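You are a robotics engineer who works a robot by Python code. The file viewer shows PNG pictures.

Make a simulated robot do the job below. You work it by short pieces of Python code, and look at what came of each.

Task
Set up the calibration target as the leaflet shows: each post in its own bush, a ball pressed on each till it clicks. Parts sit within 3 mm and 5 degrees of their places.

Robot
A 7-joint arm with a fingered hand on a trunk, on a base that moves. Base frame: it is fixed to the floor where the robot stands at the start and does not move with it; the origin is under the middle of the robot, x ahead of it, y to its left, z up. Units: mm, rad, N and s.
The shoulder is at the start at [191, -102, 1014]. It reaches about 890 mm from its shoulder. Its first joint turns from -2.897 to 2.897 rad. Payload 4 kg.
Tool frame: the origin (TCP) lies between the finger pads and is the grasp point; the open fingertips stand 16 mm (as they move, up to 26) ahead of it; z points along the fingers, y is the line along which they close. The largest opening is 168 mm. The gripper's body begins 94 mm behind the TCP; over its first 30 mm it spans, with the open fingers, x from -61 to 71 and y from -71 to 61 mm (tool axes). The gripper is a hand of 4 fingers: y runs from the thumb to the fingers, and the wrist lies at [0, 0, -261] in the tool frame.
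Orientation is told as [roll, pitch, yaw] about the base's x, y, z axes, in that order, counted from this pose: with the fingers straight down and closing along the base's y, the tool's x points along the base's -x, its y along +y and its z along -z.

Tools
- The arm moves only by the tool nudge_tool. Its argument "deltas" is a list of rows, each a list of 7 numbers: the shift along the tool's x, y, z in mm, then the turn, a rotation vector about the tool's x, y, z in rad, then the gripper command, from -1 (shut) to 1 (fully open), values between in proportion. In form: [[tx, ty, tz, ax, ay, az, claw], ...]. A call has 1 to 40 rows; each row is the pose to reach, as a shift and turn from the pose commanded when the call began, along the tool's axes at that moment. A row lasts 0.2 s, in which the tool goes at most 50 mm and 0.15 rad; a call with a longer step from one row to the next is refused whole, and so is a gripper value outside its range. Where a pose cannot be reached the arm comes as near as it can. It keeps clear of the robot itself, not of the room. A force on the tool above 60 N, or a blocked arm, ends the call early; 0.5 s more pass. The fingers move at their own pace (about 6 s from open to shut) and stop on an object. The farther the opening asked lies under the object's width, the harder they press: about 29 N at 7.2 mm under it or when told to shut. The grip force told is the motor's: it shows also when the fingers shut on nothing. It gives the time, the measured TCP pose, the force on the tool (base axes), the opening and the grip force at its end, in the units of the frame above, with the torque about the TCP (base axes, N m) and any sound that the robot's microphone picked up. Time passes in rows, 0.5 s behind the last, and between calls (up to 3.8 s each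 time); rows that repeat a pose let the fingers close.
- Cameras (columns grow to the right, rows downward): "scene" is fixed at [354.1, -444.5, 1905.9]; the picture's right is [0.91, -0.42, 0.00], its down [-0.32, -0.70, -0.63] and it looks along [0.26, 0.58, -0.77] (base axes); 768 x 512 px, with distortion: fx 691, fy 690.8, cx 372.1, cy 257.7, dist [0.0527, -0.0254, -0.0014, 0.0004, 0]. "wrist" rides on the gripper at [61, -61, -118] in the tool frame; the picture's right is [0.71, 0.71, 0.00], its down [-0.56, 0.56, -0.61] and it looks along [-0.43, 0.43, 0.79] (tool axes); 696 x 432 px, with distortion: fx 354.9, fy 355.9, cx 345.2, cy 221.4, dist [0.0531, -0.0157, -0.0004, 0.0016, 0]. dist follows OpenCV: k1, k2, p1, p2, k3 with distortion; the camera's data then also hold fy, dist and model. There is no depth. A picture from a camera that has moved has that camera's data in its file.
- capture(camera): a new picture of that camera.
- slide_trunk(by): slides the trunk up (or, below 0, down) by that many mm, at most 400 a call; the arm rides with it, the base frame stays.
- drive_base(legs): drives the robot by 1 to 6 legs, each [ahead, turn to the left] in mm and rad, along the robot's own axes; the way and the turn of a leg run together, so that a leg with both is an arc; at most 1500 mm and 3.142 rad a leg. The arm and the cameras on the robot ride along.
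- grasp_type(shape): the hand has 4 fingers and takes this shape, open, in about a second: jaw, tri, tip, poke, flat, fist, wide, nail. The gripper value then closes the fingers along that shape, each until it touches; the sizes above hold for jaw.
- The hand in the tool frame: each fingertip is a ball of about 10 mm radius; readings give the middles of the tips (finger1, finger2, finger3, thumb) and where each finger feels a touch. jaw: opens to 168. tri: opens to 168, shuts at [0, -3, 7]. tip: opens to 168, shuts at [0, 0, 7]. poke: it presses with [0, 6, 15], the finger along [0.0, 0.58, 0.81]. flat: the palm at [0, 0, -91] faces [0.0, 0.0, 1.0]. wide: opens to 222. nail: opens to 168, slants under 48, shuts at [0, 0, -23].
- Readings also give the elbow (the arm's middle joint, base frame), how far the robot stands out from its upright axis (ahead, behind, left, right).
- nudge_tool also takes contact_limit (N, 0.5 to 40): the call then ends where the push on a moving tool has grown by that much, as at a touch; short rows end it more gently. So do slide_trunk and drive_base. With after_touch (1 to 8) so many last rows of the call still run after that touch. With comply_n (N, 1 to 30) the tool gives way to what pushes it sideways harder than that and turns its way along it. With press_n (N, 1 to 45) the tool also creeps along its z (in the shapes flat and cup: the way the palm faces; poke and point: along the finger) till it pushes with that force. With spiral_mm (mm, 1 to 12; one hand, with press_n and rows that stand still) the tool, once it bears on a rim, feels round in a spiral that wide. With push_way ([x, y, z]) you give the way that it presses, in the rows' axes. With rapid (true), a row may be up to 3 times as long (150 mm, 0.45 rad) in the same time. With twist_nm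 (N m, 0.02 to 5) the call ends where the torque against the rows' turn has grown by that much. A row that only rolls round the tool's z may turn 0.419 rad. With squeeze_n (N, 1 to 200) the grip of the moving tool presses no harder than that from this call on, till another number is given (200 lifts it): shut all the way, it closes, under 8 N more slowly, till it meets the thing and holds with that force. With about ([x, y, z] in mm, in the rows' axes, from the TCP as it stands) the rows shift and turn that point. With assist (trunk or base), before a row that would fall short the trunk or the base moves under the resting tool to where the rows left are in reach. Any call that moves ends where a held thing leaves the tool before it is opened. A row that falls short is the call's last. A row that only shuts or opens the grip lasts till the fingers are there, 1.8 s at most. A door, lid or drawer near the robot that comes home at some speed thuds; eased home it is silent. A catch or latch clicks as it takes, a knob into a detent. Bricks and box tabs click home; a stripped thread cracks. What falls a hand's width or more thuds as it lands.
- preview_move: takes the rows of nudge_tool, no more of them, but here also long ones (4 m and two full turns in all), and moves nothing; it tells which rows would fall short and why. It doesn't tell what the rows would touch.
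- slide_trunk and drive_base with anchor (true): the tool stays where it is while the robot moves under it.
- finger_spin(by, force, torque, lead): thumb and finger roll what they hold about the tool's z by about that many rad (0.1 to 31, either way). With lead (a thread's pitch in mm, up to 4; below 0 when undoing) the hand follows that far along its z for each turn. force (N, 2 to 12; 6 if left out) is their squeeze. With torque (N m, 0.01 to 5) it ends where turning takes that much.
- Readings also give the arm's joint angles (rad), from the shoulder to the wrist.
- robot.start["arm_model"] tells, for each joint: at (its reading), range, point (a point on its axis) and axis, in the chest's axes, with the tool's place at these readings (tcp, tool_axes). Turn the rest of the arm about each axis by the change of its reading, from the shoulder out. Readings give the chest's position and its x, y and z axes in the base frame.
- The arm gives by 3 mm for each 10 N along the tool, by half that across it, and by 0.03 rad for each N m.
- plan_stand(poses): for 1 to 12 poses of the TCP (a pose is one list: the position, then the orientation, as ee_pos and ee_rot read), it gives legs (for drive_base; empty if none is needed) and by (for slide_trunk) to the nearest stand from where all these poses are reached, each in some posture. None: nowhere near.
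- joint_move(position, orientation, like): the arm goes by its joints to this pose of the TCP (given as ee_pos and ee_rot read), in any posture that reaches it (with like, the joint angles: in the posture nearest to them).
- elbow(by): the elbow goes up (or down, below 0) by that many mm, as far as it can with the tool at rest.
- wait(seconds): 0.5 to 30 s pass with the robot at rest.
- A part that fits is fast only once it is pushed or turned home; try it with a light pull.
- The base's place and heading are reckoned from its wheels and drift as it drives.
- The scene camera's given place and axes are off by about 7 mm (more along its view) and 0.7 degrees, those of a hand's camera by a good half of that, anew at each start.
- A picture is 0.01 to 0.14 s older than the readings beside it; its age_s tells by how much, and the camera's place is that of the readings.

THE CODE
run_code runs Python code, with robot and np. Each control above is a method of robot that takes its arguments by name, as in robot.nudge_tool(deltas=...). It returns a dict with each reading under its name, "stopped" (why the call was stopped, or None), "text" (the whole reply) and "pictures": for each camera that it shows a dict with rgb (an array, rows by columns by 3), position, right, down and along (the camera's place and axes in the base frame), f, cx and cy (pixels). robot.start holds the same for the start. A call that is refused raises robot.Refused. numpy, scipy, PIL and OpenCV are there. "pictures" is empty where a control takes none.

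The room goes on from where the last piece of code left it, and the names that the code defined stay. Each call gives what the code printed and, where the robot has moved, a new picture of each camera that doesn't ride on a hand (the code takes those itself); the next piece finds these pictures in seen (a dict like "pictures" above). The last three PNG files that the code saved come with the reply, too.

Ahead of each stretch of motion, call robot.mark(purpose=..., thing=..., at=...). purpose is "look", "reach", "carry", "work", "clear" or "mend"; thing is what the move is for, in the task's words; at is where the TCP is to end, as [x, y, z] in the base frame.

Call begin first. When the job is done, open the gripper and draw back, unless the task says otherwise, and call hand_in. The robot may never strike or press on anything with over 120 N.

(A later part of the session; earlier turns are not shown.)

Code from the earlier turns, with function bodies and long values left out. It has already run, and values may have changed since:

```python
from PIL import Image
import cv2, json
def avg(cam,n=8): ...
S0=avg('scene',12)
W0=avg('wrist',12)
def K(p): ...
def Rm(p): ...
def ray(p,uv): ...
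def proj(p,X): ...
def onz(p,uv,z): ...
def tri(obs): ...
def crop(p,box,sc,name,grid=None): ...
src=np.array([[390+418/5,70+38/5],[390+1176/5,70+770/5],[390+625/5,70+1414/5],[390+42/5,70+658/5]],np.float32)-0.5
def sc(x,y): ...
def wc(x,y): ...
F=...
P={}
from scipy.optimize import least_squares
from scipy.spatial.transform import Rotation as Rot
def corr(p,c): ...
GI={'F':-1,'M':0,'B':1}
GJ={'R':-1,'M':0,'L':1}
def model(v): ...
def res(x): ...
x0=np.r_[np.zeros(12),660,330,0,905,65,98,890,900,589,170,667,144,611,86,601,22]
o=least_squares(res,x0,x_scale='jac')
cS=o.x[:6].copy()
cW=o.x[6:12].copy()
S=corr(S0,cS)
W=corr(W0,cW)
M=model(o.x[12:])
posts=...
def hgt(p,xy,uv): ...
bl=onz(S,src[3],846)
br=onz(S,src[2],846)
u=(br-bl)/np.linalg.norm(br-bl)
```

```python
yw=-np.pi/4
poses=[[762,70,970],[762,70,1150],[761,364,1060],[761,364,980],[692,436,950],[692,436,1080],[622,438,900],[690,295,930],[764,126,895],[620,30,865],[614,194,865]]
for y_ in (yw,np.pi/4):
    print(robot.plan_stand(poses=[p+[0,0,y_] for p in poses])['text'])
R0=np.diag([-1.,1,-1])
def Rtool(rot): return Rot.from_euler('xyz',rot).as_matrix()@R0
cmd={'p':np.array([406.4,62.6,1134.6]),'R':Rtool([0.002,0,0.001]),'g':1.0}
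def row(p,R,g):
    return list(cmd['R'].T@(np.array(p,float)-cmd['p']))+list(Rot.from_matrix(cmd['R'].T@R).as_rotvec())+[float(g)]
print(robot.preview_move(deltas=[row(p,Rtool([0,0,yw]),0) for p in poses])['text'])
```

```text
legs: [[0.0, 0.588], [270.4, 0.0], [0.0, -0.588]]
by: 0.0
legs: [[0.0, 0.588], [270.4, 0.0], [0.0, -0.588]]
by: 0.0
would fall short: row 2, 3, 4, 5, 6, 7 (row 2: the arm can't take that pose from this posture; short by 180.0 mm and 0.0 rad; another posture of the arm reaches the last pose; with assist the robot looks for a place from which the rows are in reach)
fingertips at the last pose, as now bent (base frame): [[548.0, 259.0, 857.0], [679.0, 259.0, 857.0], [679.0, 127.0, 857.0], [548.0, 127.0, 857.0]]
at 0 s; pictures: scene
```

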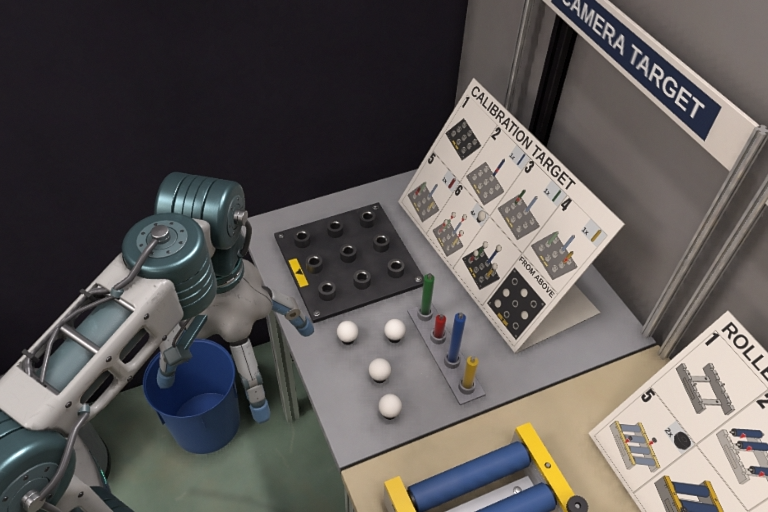

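```python
print('table edge',onz(S,(249,218),840),onz(S,(341,468),840))
print('leg foot',onz(S,(293,420),0))
print('bucket rim centre',tri([(S,(189,378)),(W,(497,121))]))
print('bucket bottom front',onz(S,(205,452),0))
print('leg top',tri([(S,(272,318)),(W,(462,280))]), onz(W,(404,122),0))
AM=robot.start['arm_model']
def fk(q):
    R=np.eye(3);t=np.zeros(3);pts=[]
    for i in range(7):
        a=np.array(AM['axis'][i]);a/=np.linalg.norm(a);p=np.array(AM['point'][i])
        pts.append(R@p+t)
        Ri=Rot.from_rotvec(a*(q[i]-AM['at'][i])).as_matrix()
        t=t+R@(p-Ri@p);R=R@Ri
    return R@np.array(AM['tcp'])+t,R@np.array(AM['tool_axes']).T,np.array(pts)
rng=np.array(AM['range'])
def ik(p,R,base,q0=None):
    Rb=Rot.from_euler('z',base[2]).as_matrix();pc=Rb.T@(np.array(p)-[base[0],base[1],1093.3]);Rc=Rb.T@R
    q0=np.array(AM['at']) if q0 is None else q0
    def f(q):
        a,b,_=fk(q);return np.r_[a-pc,300*Rot.from_matrix(b@Rc.T).as_rotvec(),1.0*(q-q0)]
    r=least_squares(f,q0,bounds=(rng[:,0],rng[:,1]));return r.x,np.linalg.norm(r.fun[:6])
poses=[[762,70,1040],[762,70,970],[761,364,1065],[761,364,980],[692,436,1040],[760,15,920],[690,295,930],[622,438,900],[620,30,865],[614,194,865]]
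for L,th in ((200,0.6),(220,0.9),(200,0.0)):
    b=(L*np.sinc(th/np.pi),L*(1-np.cos(th))/th if th else 0,th);print(b);q=None
    for p in poses:
        q,e=ik(p,Rtool([0,0,yw]),b,q);print(p,q.round(2),round(e,1))
crop(W0,(150,0,560,330),3,'w0.png')
```

```text
table edge [547.881 555.175 840.   ] [509.25  -23.774 840.   ]
leg foot [559.232 504.933   0.   ]
bucket rim centre (array([324.205, 496.276, 432.295]), [np.float64(0.8907112287185878), np.float64(0.8907112287186858)])
bucket bottom front [294.271 516.813   0.   ]
leg top (array([ 442.014,  152.674, 1085.862]), [np.float64(38.695233283824415), np.float64(38.69523328382445)]) [549.256 519.636   0.   ]
(np.float64(188.21415779834513), np.float64(58.221461696773886), 0.6)
[762, 70, 1040] [ 1.13 -0.69  0.25  1.58  0.    1.31 -0.63] 0.0
[762, 70, 970] [ 1.16 -0.73  0.33  1.72  0.    1.09 -0.62] 0.0
[761, 364, 1065] [ 0.56 -0.6   0.5   1.13  0.    1.51 -0.15] 0.0
[761, 364, 980] [ 0.63 -0.69  0.56  1.33  0.    1.25 -0.13] 0.0
[692, 436, 1040] [ 0.49 -0.74  0.46  1.28  0.    1.4   0.06] 0.0
[760, 15, 920] [ 1.22 -0.68  0.4   1.8   0.    0.94 -0.73] 0.0
[690, 295, 930] [ 0.82 -0.9   0.34  1.85  0.    0.95 -0.1 ] 0.0
[622, 438, 900] [ 0.55 -0.95  0.49  1.74  0.    0.91  0.21] 0.0
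[620, 30, 865] [ 1.36 -0.96  0.17  2.39  0.    0.58 -0.59] 0.0
[614, 194, 865] [ 1.03 -1.08  0.22  2.33  0.    0.6  -0.14] 0.0
(np.float64(191.47991124227372), np.float64(92.49534108939315), 0.9)
[762, 70, 1040] [ 1.41 -0.54  0.26  1.56  0.    1.32 -0.75] 0.0
[762, 70, 970] [ 1.44 -0.58  0.33  1.71  0.    1.1  -0.74] 0.0
[761, 364, 1065] [ 0.91 -0.56  0.43  1.24  0.    1.48 -0.23] 0.0
[761, 364, 980] [ 0.96 -0.63  0.49  1.44  0.    1.21 -0.22] 0.0
[692, 436, 1040] [ 0.84 -0.7   0.36  1.43  0.    1.36 -0.02] 0.0
[760, 15, 920] [ 1.52 -0.55  0.43  1.75  0.    0.96 -0.86] 0.0
[690, 295, 930] [ 1.14 -0.82  0.28  1.94  0.    0.92 -0.21] 0.0
[622, 438, 900] [ 0.88 -0.9   0.39  1.9   0.    0.85  0.13] 0.0
[620, 30, 865] [ 1.69 -0.83  0.19  2.36  0.    0.59 -0.75] 0.0
[614, 194, 865] [ 1.36 -0.96  0.18  2.38  0.    0.58 -0.29] 0.0
(np.float64(200.0), 0, 0.0)
[762, 70, 1040] [ 0.55 -0.96  0.28  1.54  0.    1.33 -0.37] 0.0
[762, 70, 970] [ 0.59 -1.02  0.36  1.67  0.    1.11 -0.36] 0.0
[761, 364, 1065] [-0.18 -0.59  0.66  0.86  0.    1.61 -0.01] 0.0
[761, 364, 980] [-0.08 -0.73  0.71  1.08  0.    1.35  0.02] 0.0
[692, 436, 1040] [-0.26 -0.7   0.66  0.95  0.    1.53  0.18] 0.0
[760, 15, 920] [ 0.56 -0.84  0.36  1.87  0.    0.92 -0.5 ] 0.0
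[690, 295, 930] [ 0.09 -0.95  0.45  1.69  0.    1.01  0.08] 0.0
[622, 438, 900] [-0.2  -0.91  0.65  1.47  0.    1.02  0.33] 0.0
[620, 30, 865] [ 0.6  -1.11  0.14  2.44  0.    0.57 -0.28] 0.0
[614, 194, 865] [ 0.26 -1.15  0.28  2.23  0.    0.63  0.1 ] 0.0
at 0 s; pictures: w0.png
```

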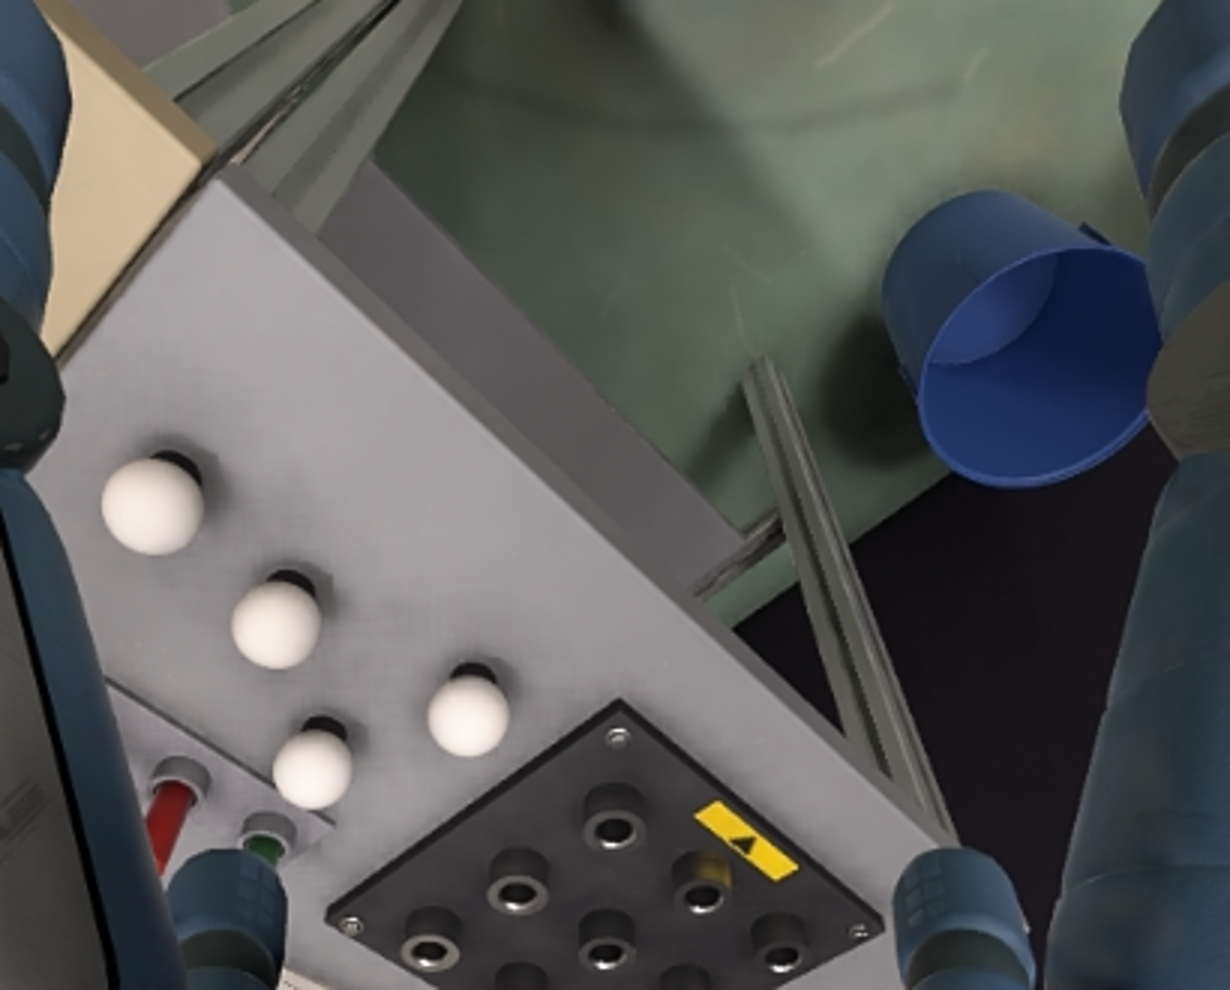

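```python
poses=[[762,70,1040],[762,70,970],[762,70,1040],[700,200,1040],[761,364,1075],[761,364,980],[692,436,1050],[692,436,940],[760,15,920],[690,295,930],[622,438,900],[620,30,865],[614,194,865]]
for L,th in ((210,0.0),(205,0.25)):
    b=np.array([L*np.sinc(th/np.pi),L*(1-np.cos(th))/th if th else 0,0]);Rb=Rot.from_euler('z',th).as_matrix()
    print(robot.preview_move(deltas=[row(Rb.T@(np.array(p)-b),Rb.T@Rtool([0,0,yw]),0) for p in poses])['text'])
im=(255*(S0['rgb']/255.)**0.6).astype(np.uint8).copy()
for z in (0,250):
    for a in np.arange(0,6.28,0.1):
        u_=proj(S,[267*np.cos(a),267*np.sin(a),z])[0];cv2.circle(im,(int(u_[0]),int(u_[1])),1,(255,0,0) if z else (0,255,0),-1)
crop({'rgb':im},(0,330,380,512),4,'s0.png')
```

```text
every row is in reach
fingertips at the last pose, as now bent (base frame): [[338.0, 259.0, 857.0], [469.0, 259.0, 857.0], [469.0, 127.0, 857.0], [338.0, 127.0, 857.0]]
every row is in reach
fingertips at the last pose, as now bent (base frame): [[392.0, 141.0, 857.0], [519.0, 108.0, 857.0], [487.0, -19.0, 858.0], [359.0, 13.0, 858.0]]
at 0 s; pictures: scene, s0.png
```

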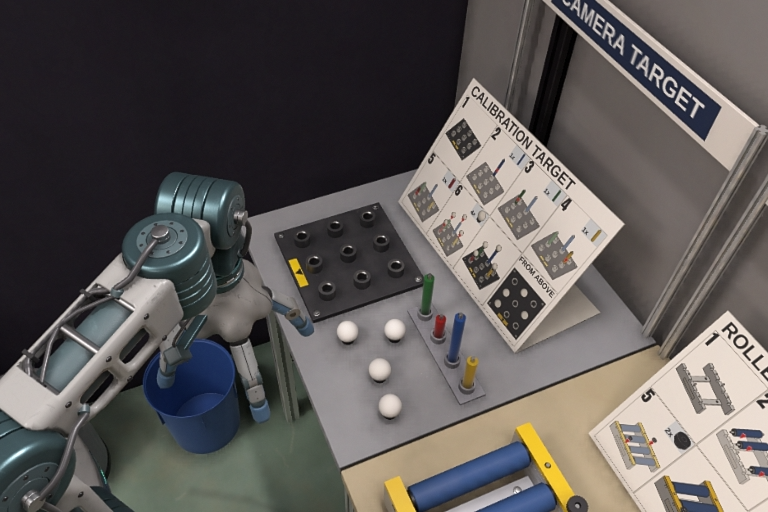

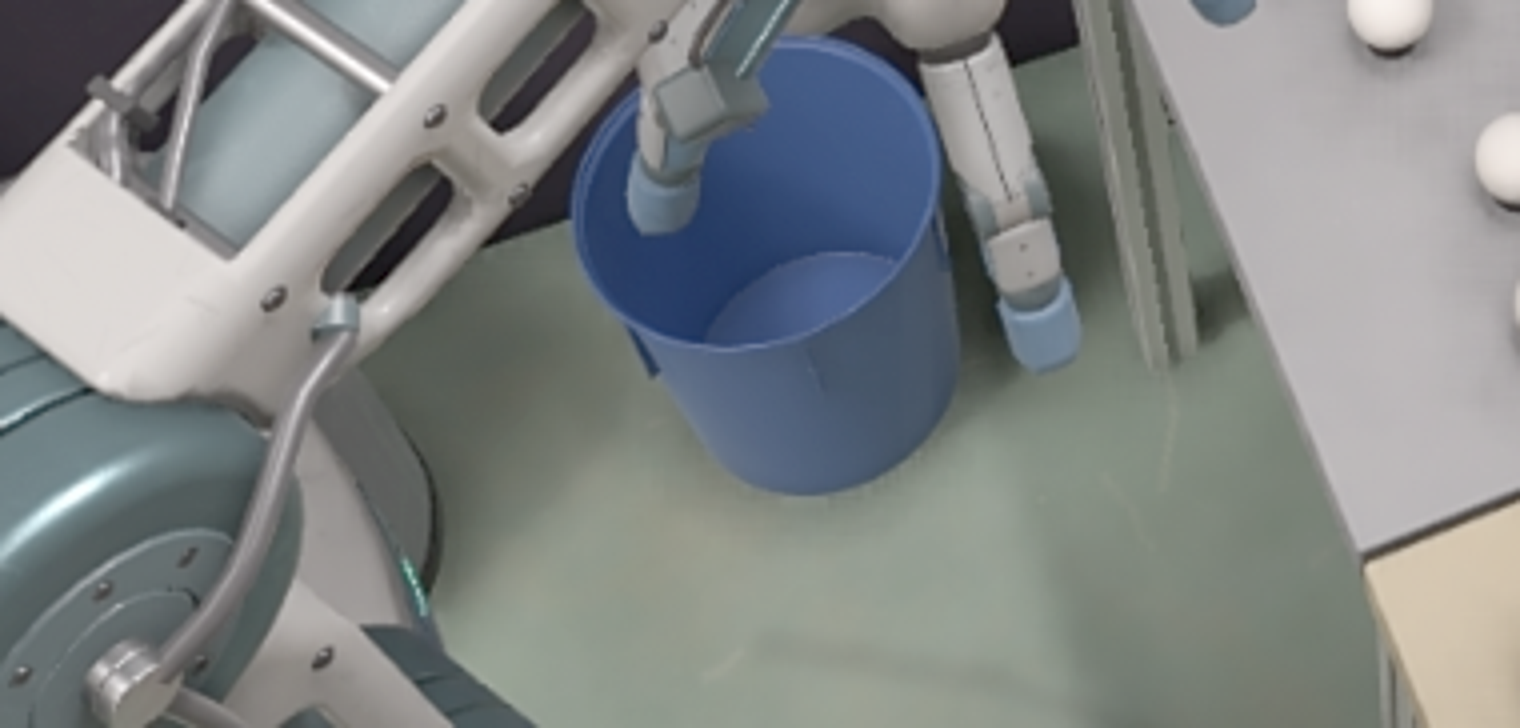

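```python
robot.mark(purpose='reach',thing='blue post',at=[611,62,1135])
r=robot.drive_base(legs=[[205,0]]);print(r['text'])
W1=avg('wrist',8);r1=r
Image.fromarray(W1['rgb']).resize((1392,864),Image.BICUBIC).save('w.png')
print({k:v for k,v in W1.items() if k!='rgb'})
print(robot.capture(camera='wrist')['text'])
```

```text
clock: 1.7
ee_pos: [612.7, 62.9, 1133.4]
ee_rot: [0.001, -0.001, 0.002]
force: [0.0, 0.3, 0.0]
wrist_torque: [-0.02, -0.03, 0.0]
width: 167.8
finger_force: 0.2
shape: jaw
fingertips: [[93.2, 0.1, 7.5], [0.2, 92.7, 6.6], [-92.9, 0.0, 7.3], [0.1, -93.4, 6.9]]
joint angles: [0.663, -1.213, -0.18, 1.751, -0.386, 1.571, -0.637]
elbow: [388.2, -107.5, 1357.5]
trunk travel left (down, up): [-578.0, 12.0]
robot x, y, heading: [207.8, -0.7, 0.009]
stands out: [510.0, 255.0, 267.0, 267.0]
chest position: [207.2, -0.5, 1094.0]
chest axes: [[1.0, 0.0031, 0.0006], [-0.0031, 1.0, 0.0], [-0.0006, 0.0, 1.0]]
{'position': array([ 550.2,    1.8, 1253.4]), 'right': array([-0.709,  0.705, -0.001]), 'down': array([0.556, 0.559, 0.615]), 'along': array([ 0.434,  0.435, -0.789]), 'f': 354.9, 'cx': 345.2, 'cy': 221.4, 'fy': 355.9, 'dist': array([ 0.053, -0.016, -0.   ,  0.002,  0.   ]), 'model': 'radial', 'age_s': 0.038}
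taken
at 2 s; pictures: scene, w.png
```

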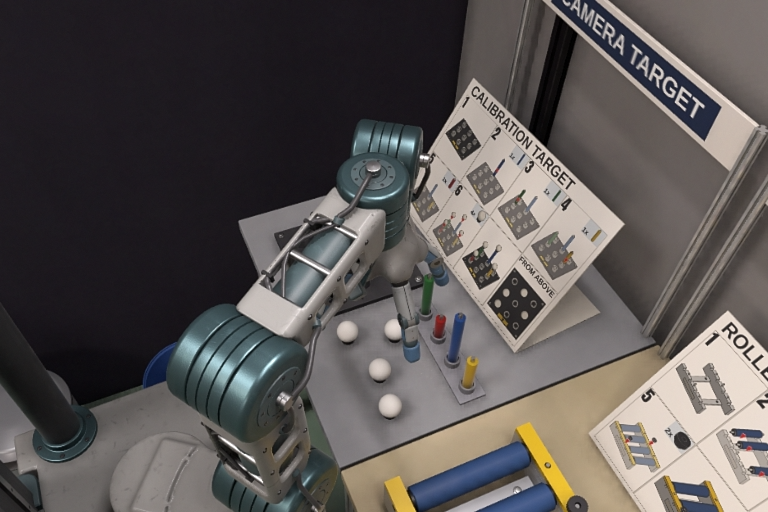

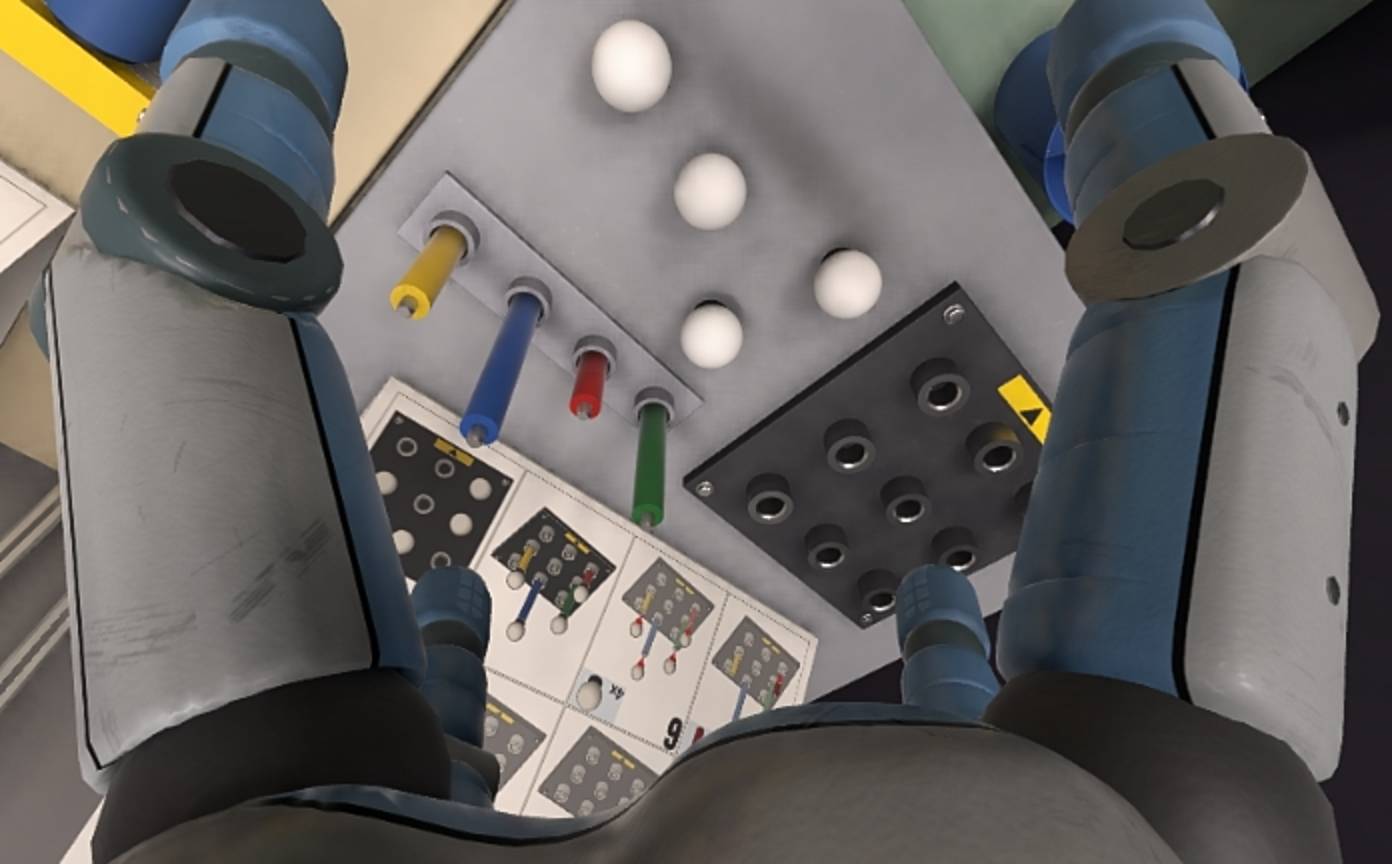

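```python
W1b=avg('wrist',10);print(W1b['position'],W1b['along'],W1['position']);W1=W1b
crop(W1,(180,70,380,280),7,'a.png');crop(W1,(335,130,535,330),7,'b.png')
```

```text
[ 550.2    1.8 1253.4] [ 0.434  0.435 -0.789] [ 550.2    1.8 1253.4]
at 2 s; pictures: a.png, b.png
```

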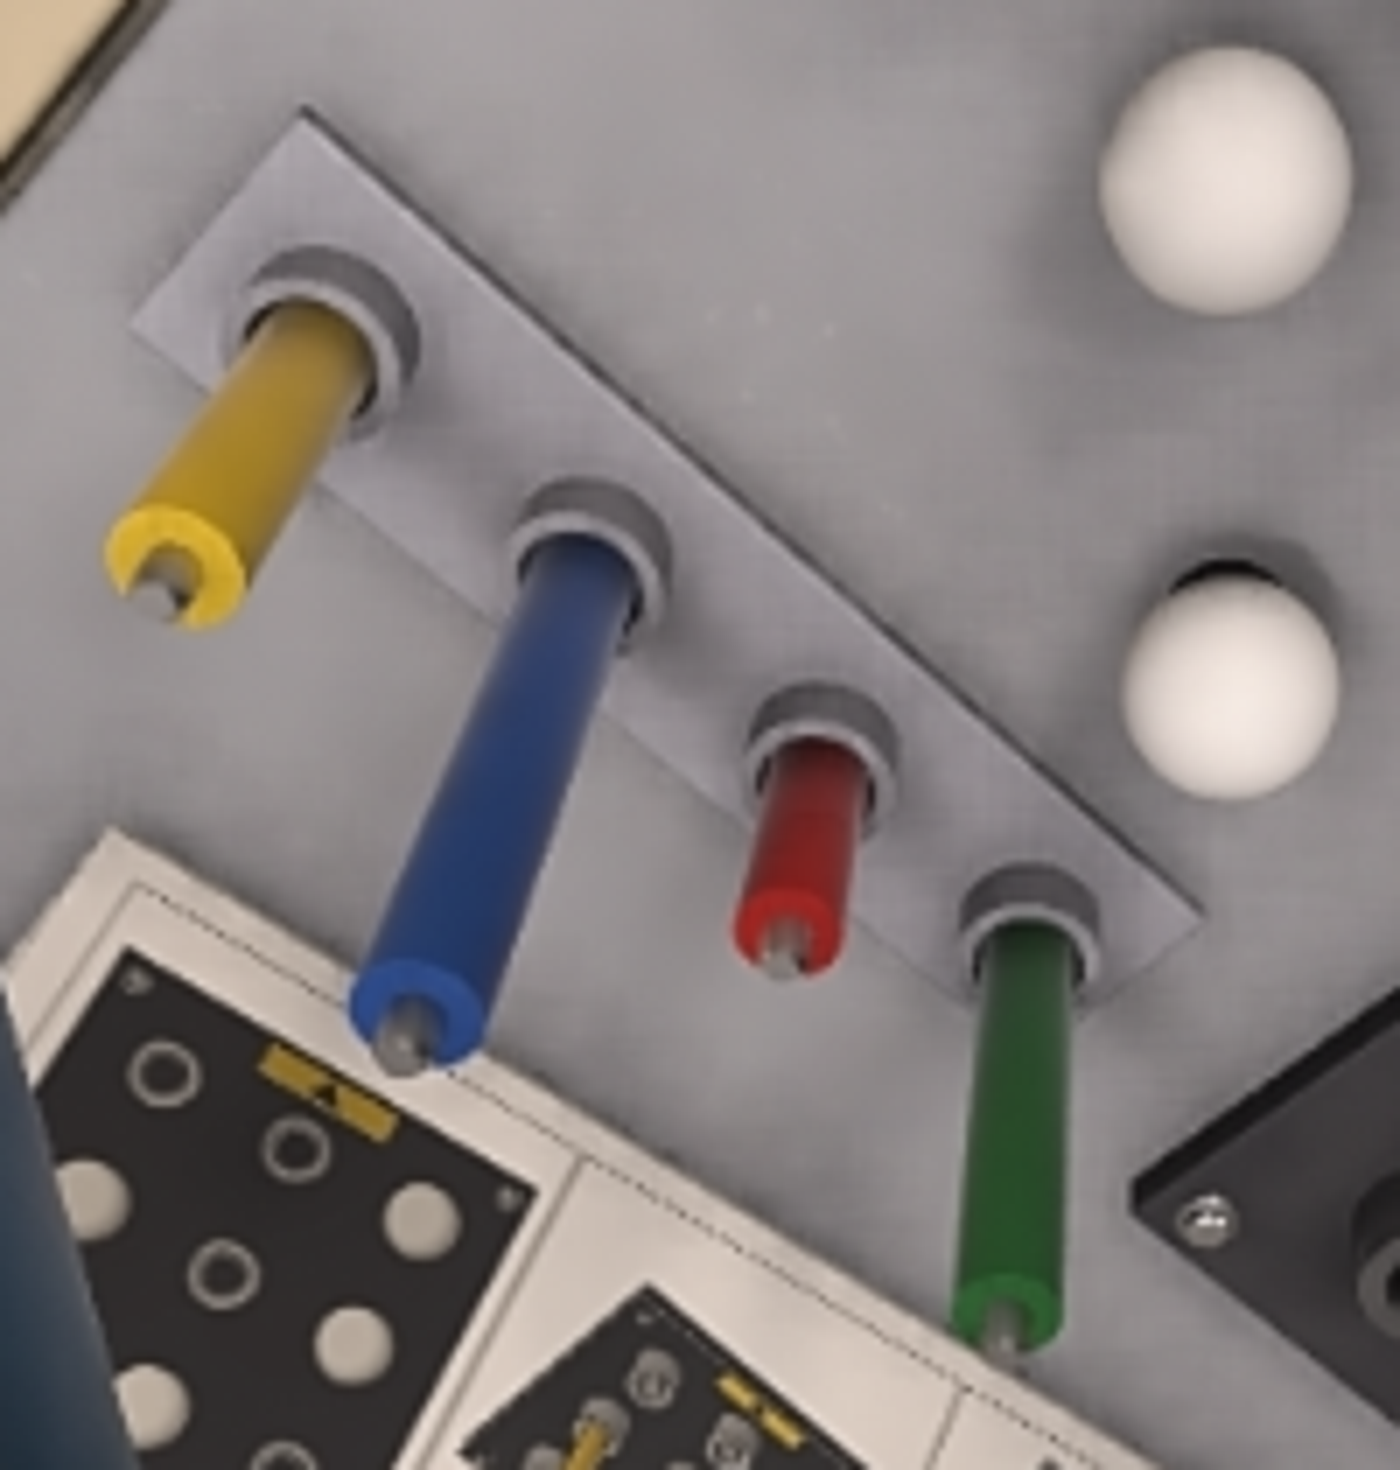

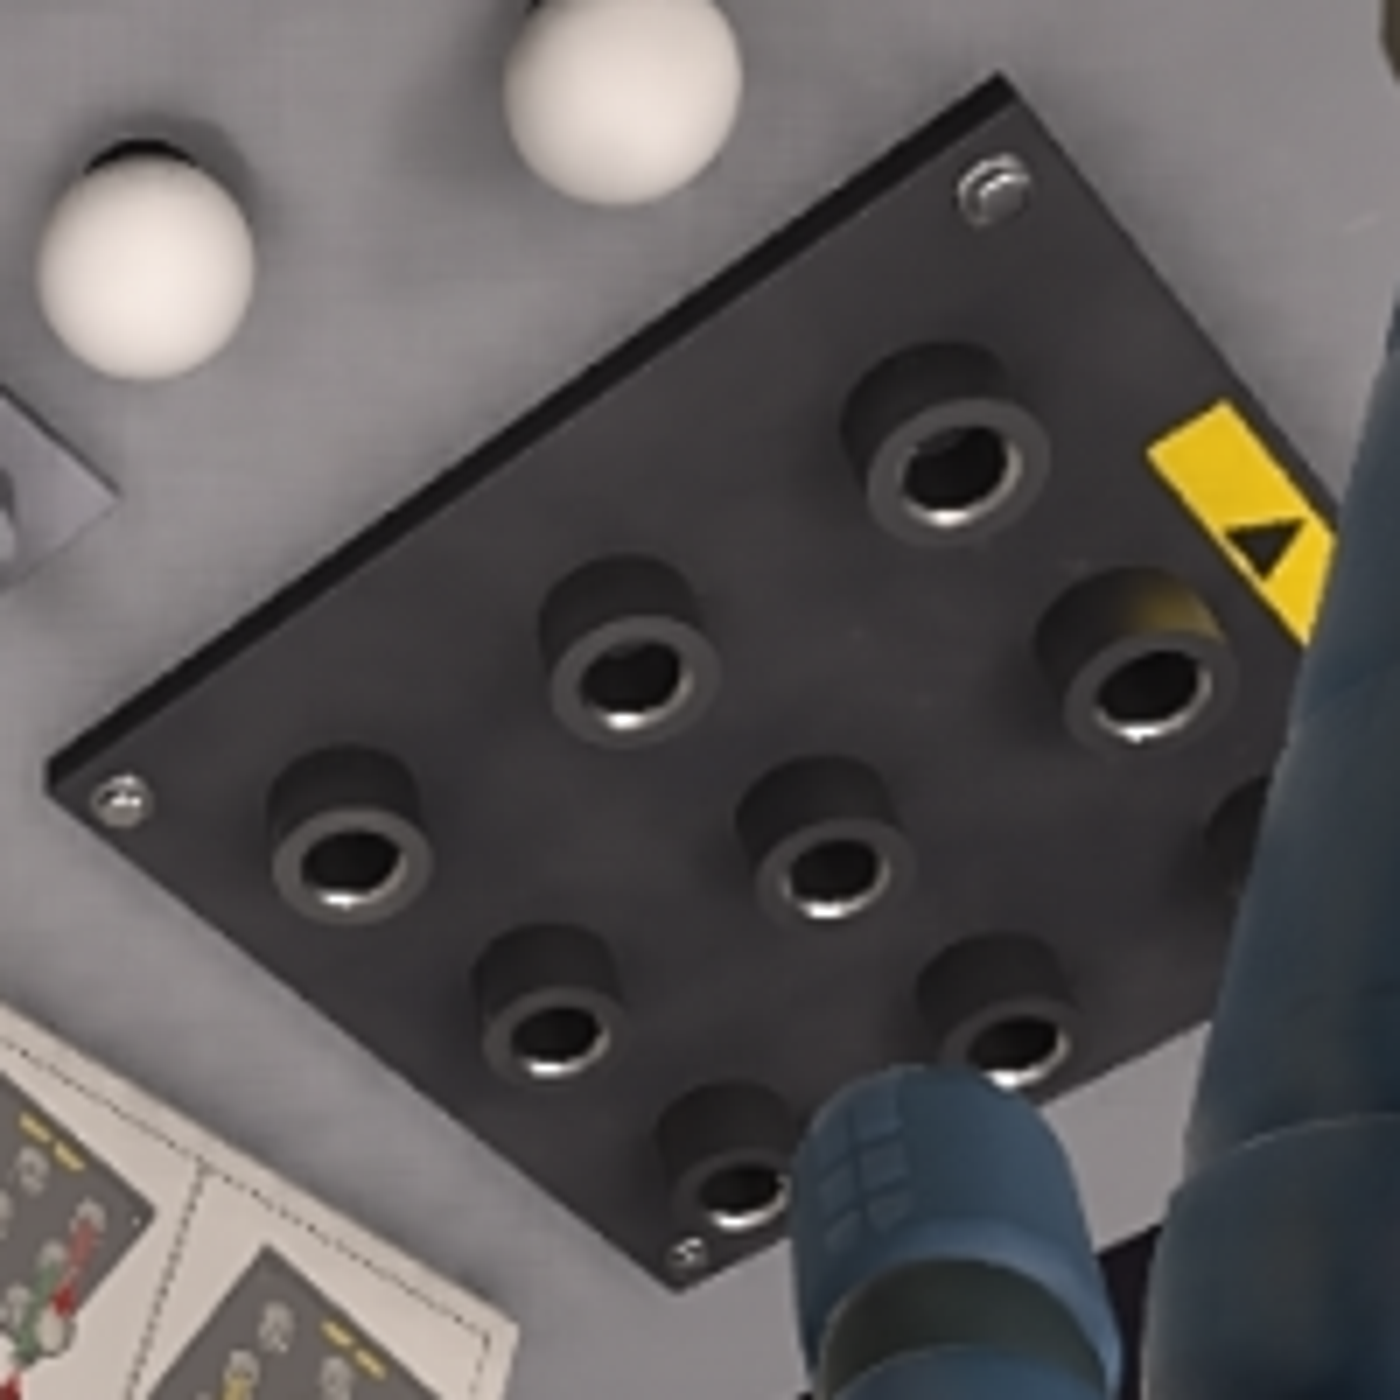

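```python
from scipy.ndimage import map_coordinates, gaussian_filter1d
def rays(p,uv):
    n=cv2.undistortPoints(np.array(uv,float).reshape(-1,1,2),K(p),np.array(p['dist']))[:,0]
    d=np.c_[n,np.ones(len(n))]@Rm(p); return d/np.linalg.norm(d,axis=1)[:,None]
def ballfit(p,X,R=19.5,win=4):
    # p: corrected camera; returns centre pixel, angular radius, rms, n
    g=p['rgb'].astype(float).mean(2)
    d=X-p['position'];D=np.linalg.norm(d);d=d/D;al=np.arcsin(R/D)
    for it in range(3):
        e1=np.cross(d,p['down']);e1/=np.linalg.norm(e1);e2=np.cross(d,e1)
        th=np.linspace(0,2*np.pi,90,endpoint=False)
        U=proj(p,p['position']+300*(np.cos(al)*d+np.sin(al)*(np.outer(np.cos(th),e1)+np.outer(np.sin(th),e2))))
        c=proj(p,p['position']+300*d)[0];pts=[]
        t=np.arange(-win,win+.01,0.1)
        for u in U:
            n=(u-c)/np.linalg.norm(u-c);q=u+np.outer(t,n)
            pr=map_coordinates(g,[q[:,1],q[:,0]],order=1);gr=-gaussian_filter1d(pr,5,order=1,mode='nearest')*10
            i=gr.argmax()
            if 2<i<len(t)-3 and gr[i]>6: pts.append(q[i])
        Rr=rays(p,pts)
        f=lambda v:(np.arccos(np.clip(Rr@((d+v[0]*e1+v[1]*e2)/np.linalg.norm(d+v[0]*e1+v[1]*e2)),-1,1))-v[2])*p['f']
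        s_=least_squares(f,[0,0,al],loss='cauchy',f_scale=0.25);d=d+s_.x[0]*e1+s_.x[1]*e2;d/=np.linalg.norm(d);al=s_.x[2];win=2.5
    return proj(p,p['position']+300*d)[0],al,np.median(abs(s_.fun)),len(pts)
V={'S':S0,'W0':W0,'W1':W1};OBS=[];BALL=[]
for k,(a,b) in F.items():
    if not k.startswith('ball'): OBS+=[('S',k,a,.3),('W0',k,b,.3)]
def mk(x0,y0,s): return lambda x,y:(x0+x/s-.5,y0+y/s-.5)
a_=mk(180,70,7);b_=mk(335,130,7);s_=mk(395,260,10)
for k,uv in dict(FR=(958,472),FM=(1151,687),MR=(635,682),MM=(835,873),ML=(1018,1044),BR=(352,866),BM=(555,1035),sFR=(992,187),sBR=(122,798),sBL=(686,1254)).items(): OBS.append(('W1',k,b_(*uv),.3))
for k,uv in dict(Tyellow=(177,566),Tblue=(418,1013),Tred=(789,931),Tgreen=(1008,1315),Cyellow=(315,358),Cblue=(585,583),Cred=(819,786),Cgreen=(1030,962)).items(): OBS.append(('W1',k,a_(*uv),.3 if k[0]=='T' else .6))
for k,uv in dict(Tyellow=(777,1012),Tblue=(655,575),Tred=(460,584),Tgreen=(343,181),Cyellow=(720,1252),Cblue=(573,995),Cred=(434,749),Cgreen=(301,521)).items(): OBS.append(('S',k,s_(*uv),.3 if k[0]=='T' else .5))
for vn in V:
    p=corr(V[vn],cS if vn=='S' else cW)
    for k in 'ABCD':
        uv,al,e,n=ballfit(p,M['ball'+k]);print(vn,k,uv,al*p['f'],e,n);OBS.append((vn,'ball'+k,uv,.2));BALL.append((vn,'ball'+k,al))
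COL=['yellow','blue','red','green']
def model2(v):
    M=model(v[:16])
    for i,k in enumerate(COL):
        M['T'+k]=v[16+3*i:19+3*i];M['C'+k]=np.r_[v[16+3*i:18+3*i],v[28]]
    return M
def planar(p,d):
    R=Rot.from_rotvec(d[3:6]).as_matrix();q=dict(p);c0=np.array([200,0,0]);q['position']=R@(p['position']-c0)+c0+d[:3]
    for k in('right','down','along'):q[k]=R@p[k]
    return q
def cams(x):
    C={};i=48
    for vn in V:
        if vn=='S': C[vn]=planar(corr(V[vn],x[:6]),x[12:18])
        elif vn=='W0': C[vn]=planar(corr(V[vn],x[6:12]),x[12:18])
        else: C[vn]=corr(corr(V[vn],x[6:12]),x[i:i+6]);i+=6
    return C
EXTRA=[]
def res2(x):
    C=cams(x);M=model2(x[18:48]);r=[]
    for vn in V:
        ob=[o_ for o_ in OBS if o_[0]==vn]
        if ob: r+=list(((proj(C[vn],[M[o_[1]] for o_ in ob])-np.array([o_[2] for o_ in ob]))/np.array([[o_[3]] for o_ in ob])).ravel())
    for vn,k,al in BALL: r.append((np.arcsin(x[47]/np.linalg.norm(M[k]-C[vn]['position']))-al)*C[vn]['f']/0.2)
    r+=list(x[:3]/[4,4,7])+list(x[3:6]/0.008)+list(x[6:9]/2.5)+list(x[9:12]/0.005)+list(x[12:18]/[3,2,.5,.001,.001,.006])
    r+=list((x[48:].reshape(-1,6)/[.4,.4,.4,.0012,.0012,.0012]).ravel())
    for f in EXTRA: r+=list(f(x,M,C))
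    return np.array(r)
X=np.r_[o.x[:12],np.zeros(6),o.x[12:],760,15,936,762,70,986,764,126,910,765,180,960,857,19.5]
def BA(show=True):
    global X,M,C,cW,S,sol
    n=48+6*(len(V)-2);X=np.r_[X,np.zeros(n-len(X))]
    sol=least_squares(res2,X,x_scale='jac',loss='soft_l1',f_scale=2);X=sol.x;M=model2(X[18:48]);C=cams(X);cW=X[6:12];S=C['S']
    sd=np.sqrt(np.diag(np.linalg.inv(sol.jac.T@sol.jac)))
    print('cost',sol.cost,len(sol.fun))
    for nm,a,b in(('scene',0,6),('wrist',6,12),('odo',12,18),('plate',18,26),('balls',26,34),('posts',34,48)): print(nm,X[a:b].round(4).tolist() if b<19 else X[a:b].round(3),'\n   sd',sd[a:b])
    print(X[48:].reshape(-1,6))
BA()
```

```text
S A [346.978 330.951] 10.376008701603059 0.09831768996036473 90
S B [394.343 329.019] 10.160246004596246 0.10350222643688065 90
S C [379.291 368.967] 10.679230781797058 0.09523324984972834 90
S D [389.587 405.232] 10.993999103626987 0.09728976614732866 90
W0 A [305.744 238.309] 13.069280325275662 0.10498581421487538 90
W0 B [253.99  256.003] 12.242933327936257 0.23204592182040157 90
W0 C [241.947 207.894] 13.55279066574464 0.1922369349976198 90
W0 D [200.759 168.567] 14.106341103803741 0.15393372391737403 90
W1 A [423.289 141.913] 15.430770354346112 0.09019441804716391 90
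W1 B [355.298 167.88 ] 15.135136620306673 0.10463644192448684 90
W1 C [354.693  95.693] 16.489929119648224 0.1672753162581992 90
W1 D [315.383  33.327] 17.152520576223495 0.08970732238841145 90
cost 47.56089476063956 164
scene [0.4058, 0.2267, 3.7735, -0.008, -0.0105, 0.007] 
   sd [3.157 2.948 6.225 0.002 0.003 0.004]
wrist [0.0597, 0.0508, -0.4958, -0.0006, -0.0077, -0.0043] 
   sd [2.309 2.285 2.456 0.002 0.003 0.004]
odo [-2.4814, 0.6298, 0.205, 0.0002, -0.0002, 0.0019] 
   sd [1.924 1.319 0.458 0.001 0.001 0.002]
plate [686.39  366.141  -0.025 876.379  70.501 103.994 857.226 871.56 ] 
   sd [3.398 4.503 0.005 4.62  0.634 0.934 4.769 4.542]
balls [611.704 196.254 690.694 165.021 631.257 101.938 617.586  33.071] 
   sd [2.796 3.282 2.941 3.164 2.672 2.816 2.568 2.583]
posts [757.788  20.283 935.566 759.406  74.813 986.125 761.411 129.86  909.426 762.809 184.376 960.541 860.477  18.69 ] 
   sd [3.007 2.684 4.146 3.072 2.799 3.82  3.193 3.067 4.464 3.283 3.337 4.078 4.712 0.18 ]
[[-0.048 -0.07   0.109 -0.     0.     0.   ]]
at 2 s; pictures: none, as the robot has not moved
```

```python
# camera-in-tool from the start readings
Rt0=Rtool(robot.start['ee_rot']);
def orth(R):U,_,Vt=np.linalg.svd(R);return U@Vt
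Rct=orth(Rm(W0))@Rt0; pct=Rt0.T@(W0['position']-np.array(robot.start['ee_pos']));print(Rct,pct)
def pose_of(p):
    R=orth(Rm(p)).T@Rct;return p['position']-R@pct,R
def now(): return pose_of(robot.capture(camera='wrist')['pictures']['wrist'])
def G(w): return float(np.clip(w/84-1,-1,1))
def path(wps,R1,g,step=35,rad=25,nmin=1,rot_frac=1.0):
    p0,Rc=now();pts=[p0]+[np.array(w,float) for w in wps];dense=[p0]
    for i in range(1,len(pts)-1):
        a,b,c=pts[i-1],pts[i],pts[i+1];ra=min(rad,np.linalg.norm(a-b)/2);rc=min(rad,np.linalg.norm(c-b)/2)
        A=b+(a-b)/np.linalg.norm(a-b)*ra;B=b+(c-b)/np.linalg.norm(c-b)*rc
        dense+=[(1-t)**2*A+2*t*(1-t)*b+t*t*B for t in np.linspace(0,1,9)]
    dense.append(pts[-1]);dense=np.array(dense);s=np.r_[0,np.cumsum(np.linalg.norm(np.diff(dense,axis=0),axis=1))]
    rv=Rot.from_matrix(Rc.T@R1).as_rotvec() if R1 is not None else np.zeros(3)
    n=int(max(nmin,np.ceil(s[-1]*1.35/step),np.ceil(np.linalg.norm(rv)*1.35/0.13/rot_frac)));rows=[]
    for k in range(1,n+1):
        t=k/n;u=0.3*t+0.7*(3*t*t-2*t**3);p=np.array([np.interp(u*s[-1],s,dense[:,j]) for j in range(3)])
        rows.append([float(v) for v in np.r_[Rc.T@(p-p0),rv*min(1,u/rot_frac),g(u*s[-1]) if callable(g) else g]])
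    return rows
def brief(r):
    print('\n'.join(l for l in r['text'].split('\n') if not l.startswith(('elbow','trunk','robot x','stands','chest axes','shape'))))
def show(p,name='w.png',s=2): Image.fromarray(p['rgb']).resize((p['rgb'].shape[1]*s,p['rgb'].shape[0]*s),Image.BICUBIC).save(name)
YW=-np.pi/4-0.027;RG=Rtool([0,0,YW])
robot.mark(purpose='reach',thing='blue post',at=[759,75,1035])
r=robot.nudge_tool(deltas=path([[759.4,74.8,1035]],RG,G(52),nmin=16));brief(r)
W2=avg('wrist',8);show(W2);print(pose_of(W2))
```

```text
[[ 0.706  0.708  0.004]
 [-0.557  0.559 -0.614]
 [-0.437  0.431  0.789]] [  60.862  -61.302 -118.423]
clock: 5.3
ee_pos: [763.3, 72.9, 1034.1]
ee_rot: [-0.006, -0.005, -0.814]
force: [0.1, 0.0, 0.7]
wrist_torque: [0.0, 0.0, 0.04]
width: 51.5
finger_force: 0.0
fingertips: [[35.1, 0.1, 6.7], [0.7, 34.9, 7.3], [-34.8, 0.0, 6.8], [-0.3, -34.6, 7.5]]
joint angles: [0.25, -0.585, 0.131, 1.752, 0.021, 1.26, -0.44]
joints allow a turn about the tool's z of: [3.665, -2.618]
chest position: [207.5, -0.6, 1093.8]
(array([ 761.016,   73.699, 1035.494]), array([[-0.688,  0.725,  0.001],
       [ 0.725,  0.688, -0.002],
       [-0.002, -0.   , -1.   ]]))
at 5 s; pictures: scene, w.png
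```

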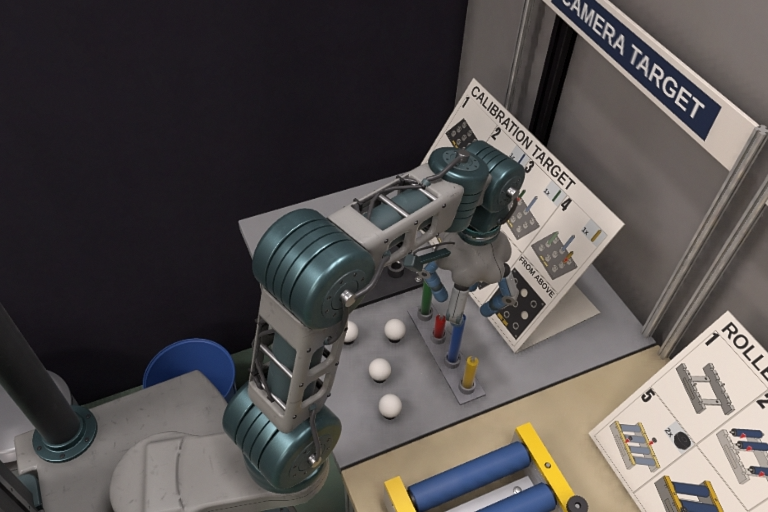

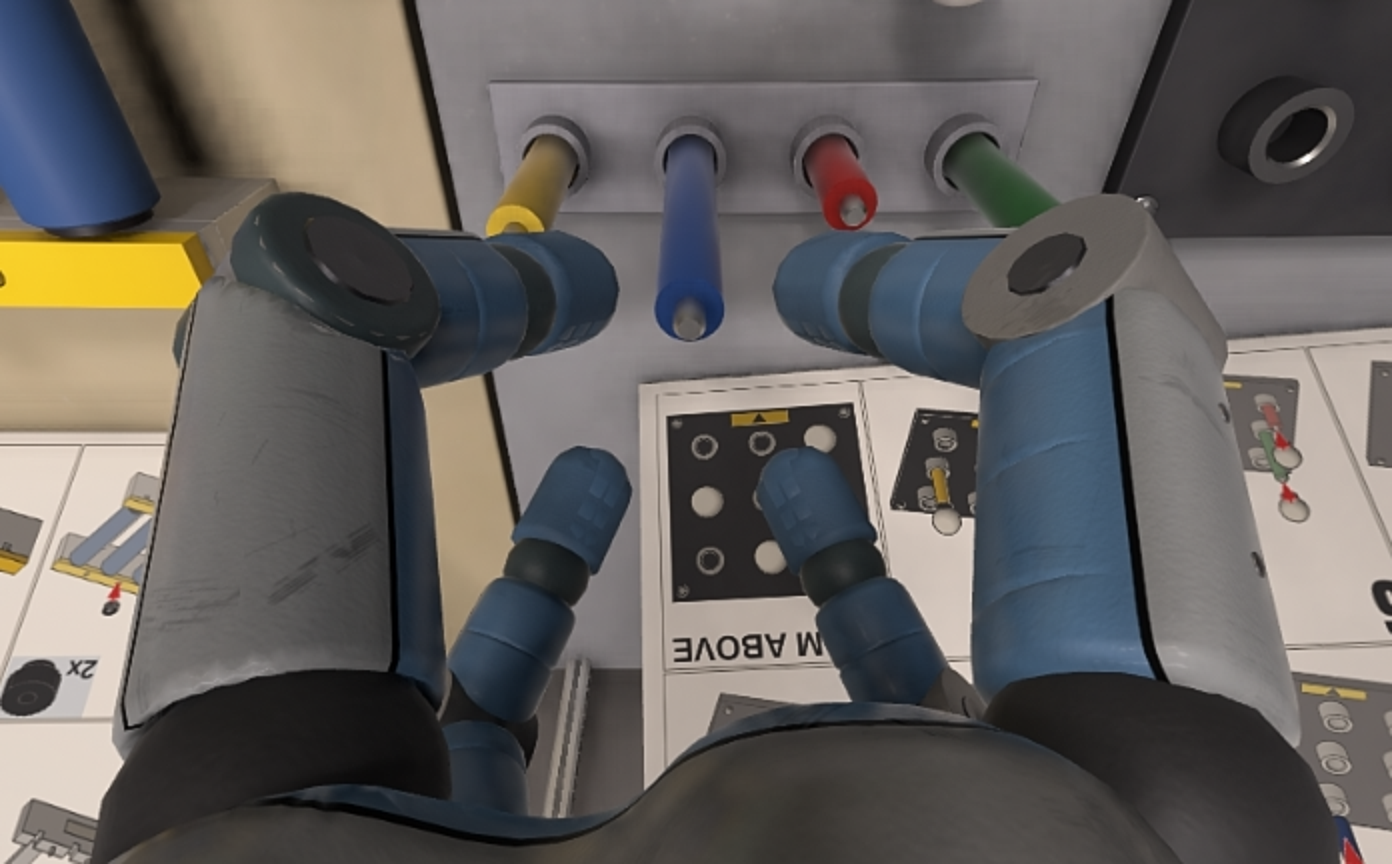

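```python
ca=0.7888;sa=np.sqrt(1-ca*ca);h=np.sqrt(.5)
Rct=np.array([[h,h,0],[-ca*h,ca*h,-sa],[-sa*h,sa*h,ca]]);pct=np.array([61,-61,-118.3])
for w_ in (W0,W1,W2):
    p,R=pose_of(w_);print(p,Rot.from_matrix(R@R0.T).as_euler('xyz').round(4).tolist())
for i in range(3): 
    q=robot.capture(camera='wrist');print(q['pictures']['wrist']['position'],list(q.keys()))
crop(W2,(230,30,440,270),6,'a.png');crop(W2,(440,20,696,140),6,'b.png')
```

```text
[ 406.877   61.831 1134.656] [-0.0014, -0.0023, -0.0001]
[ 611.122   62.905 1135.114] [-0.0004, -0.0006, 0.0025]
[ 760.786   72.824 1035.554] [-0.0038, -0.0047, -0.8128]
[ 674.5   75.9 1153.8] ['stopped', 'text', 'taken', 'pictures']
[ 674.5   75.9 1153.8] ['stopped', 'text', 'taken', 'pictures']
[ 674.5   75.9 1153.8] ['stopped', 'text', 'taken', 'pictures']
at 5 s; pictures: a.png, b.png
```

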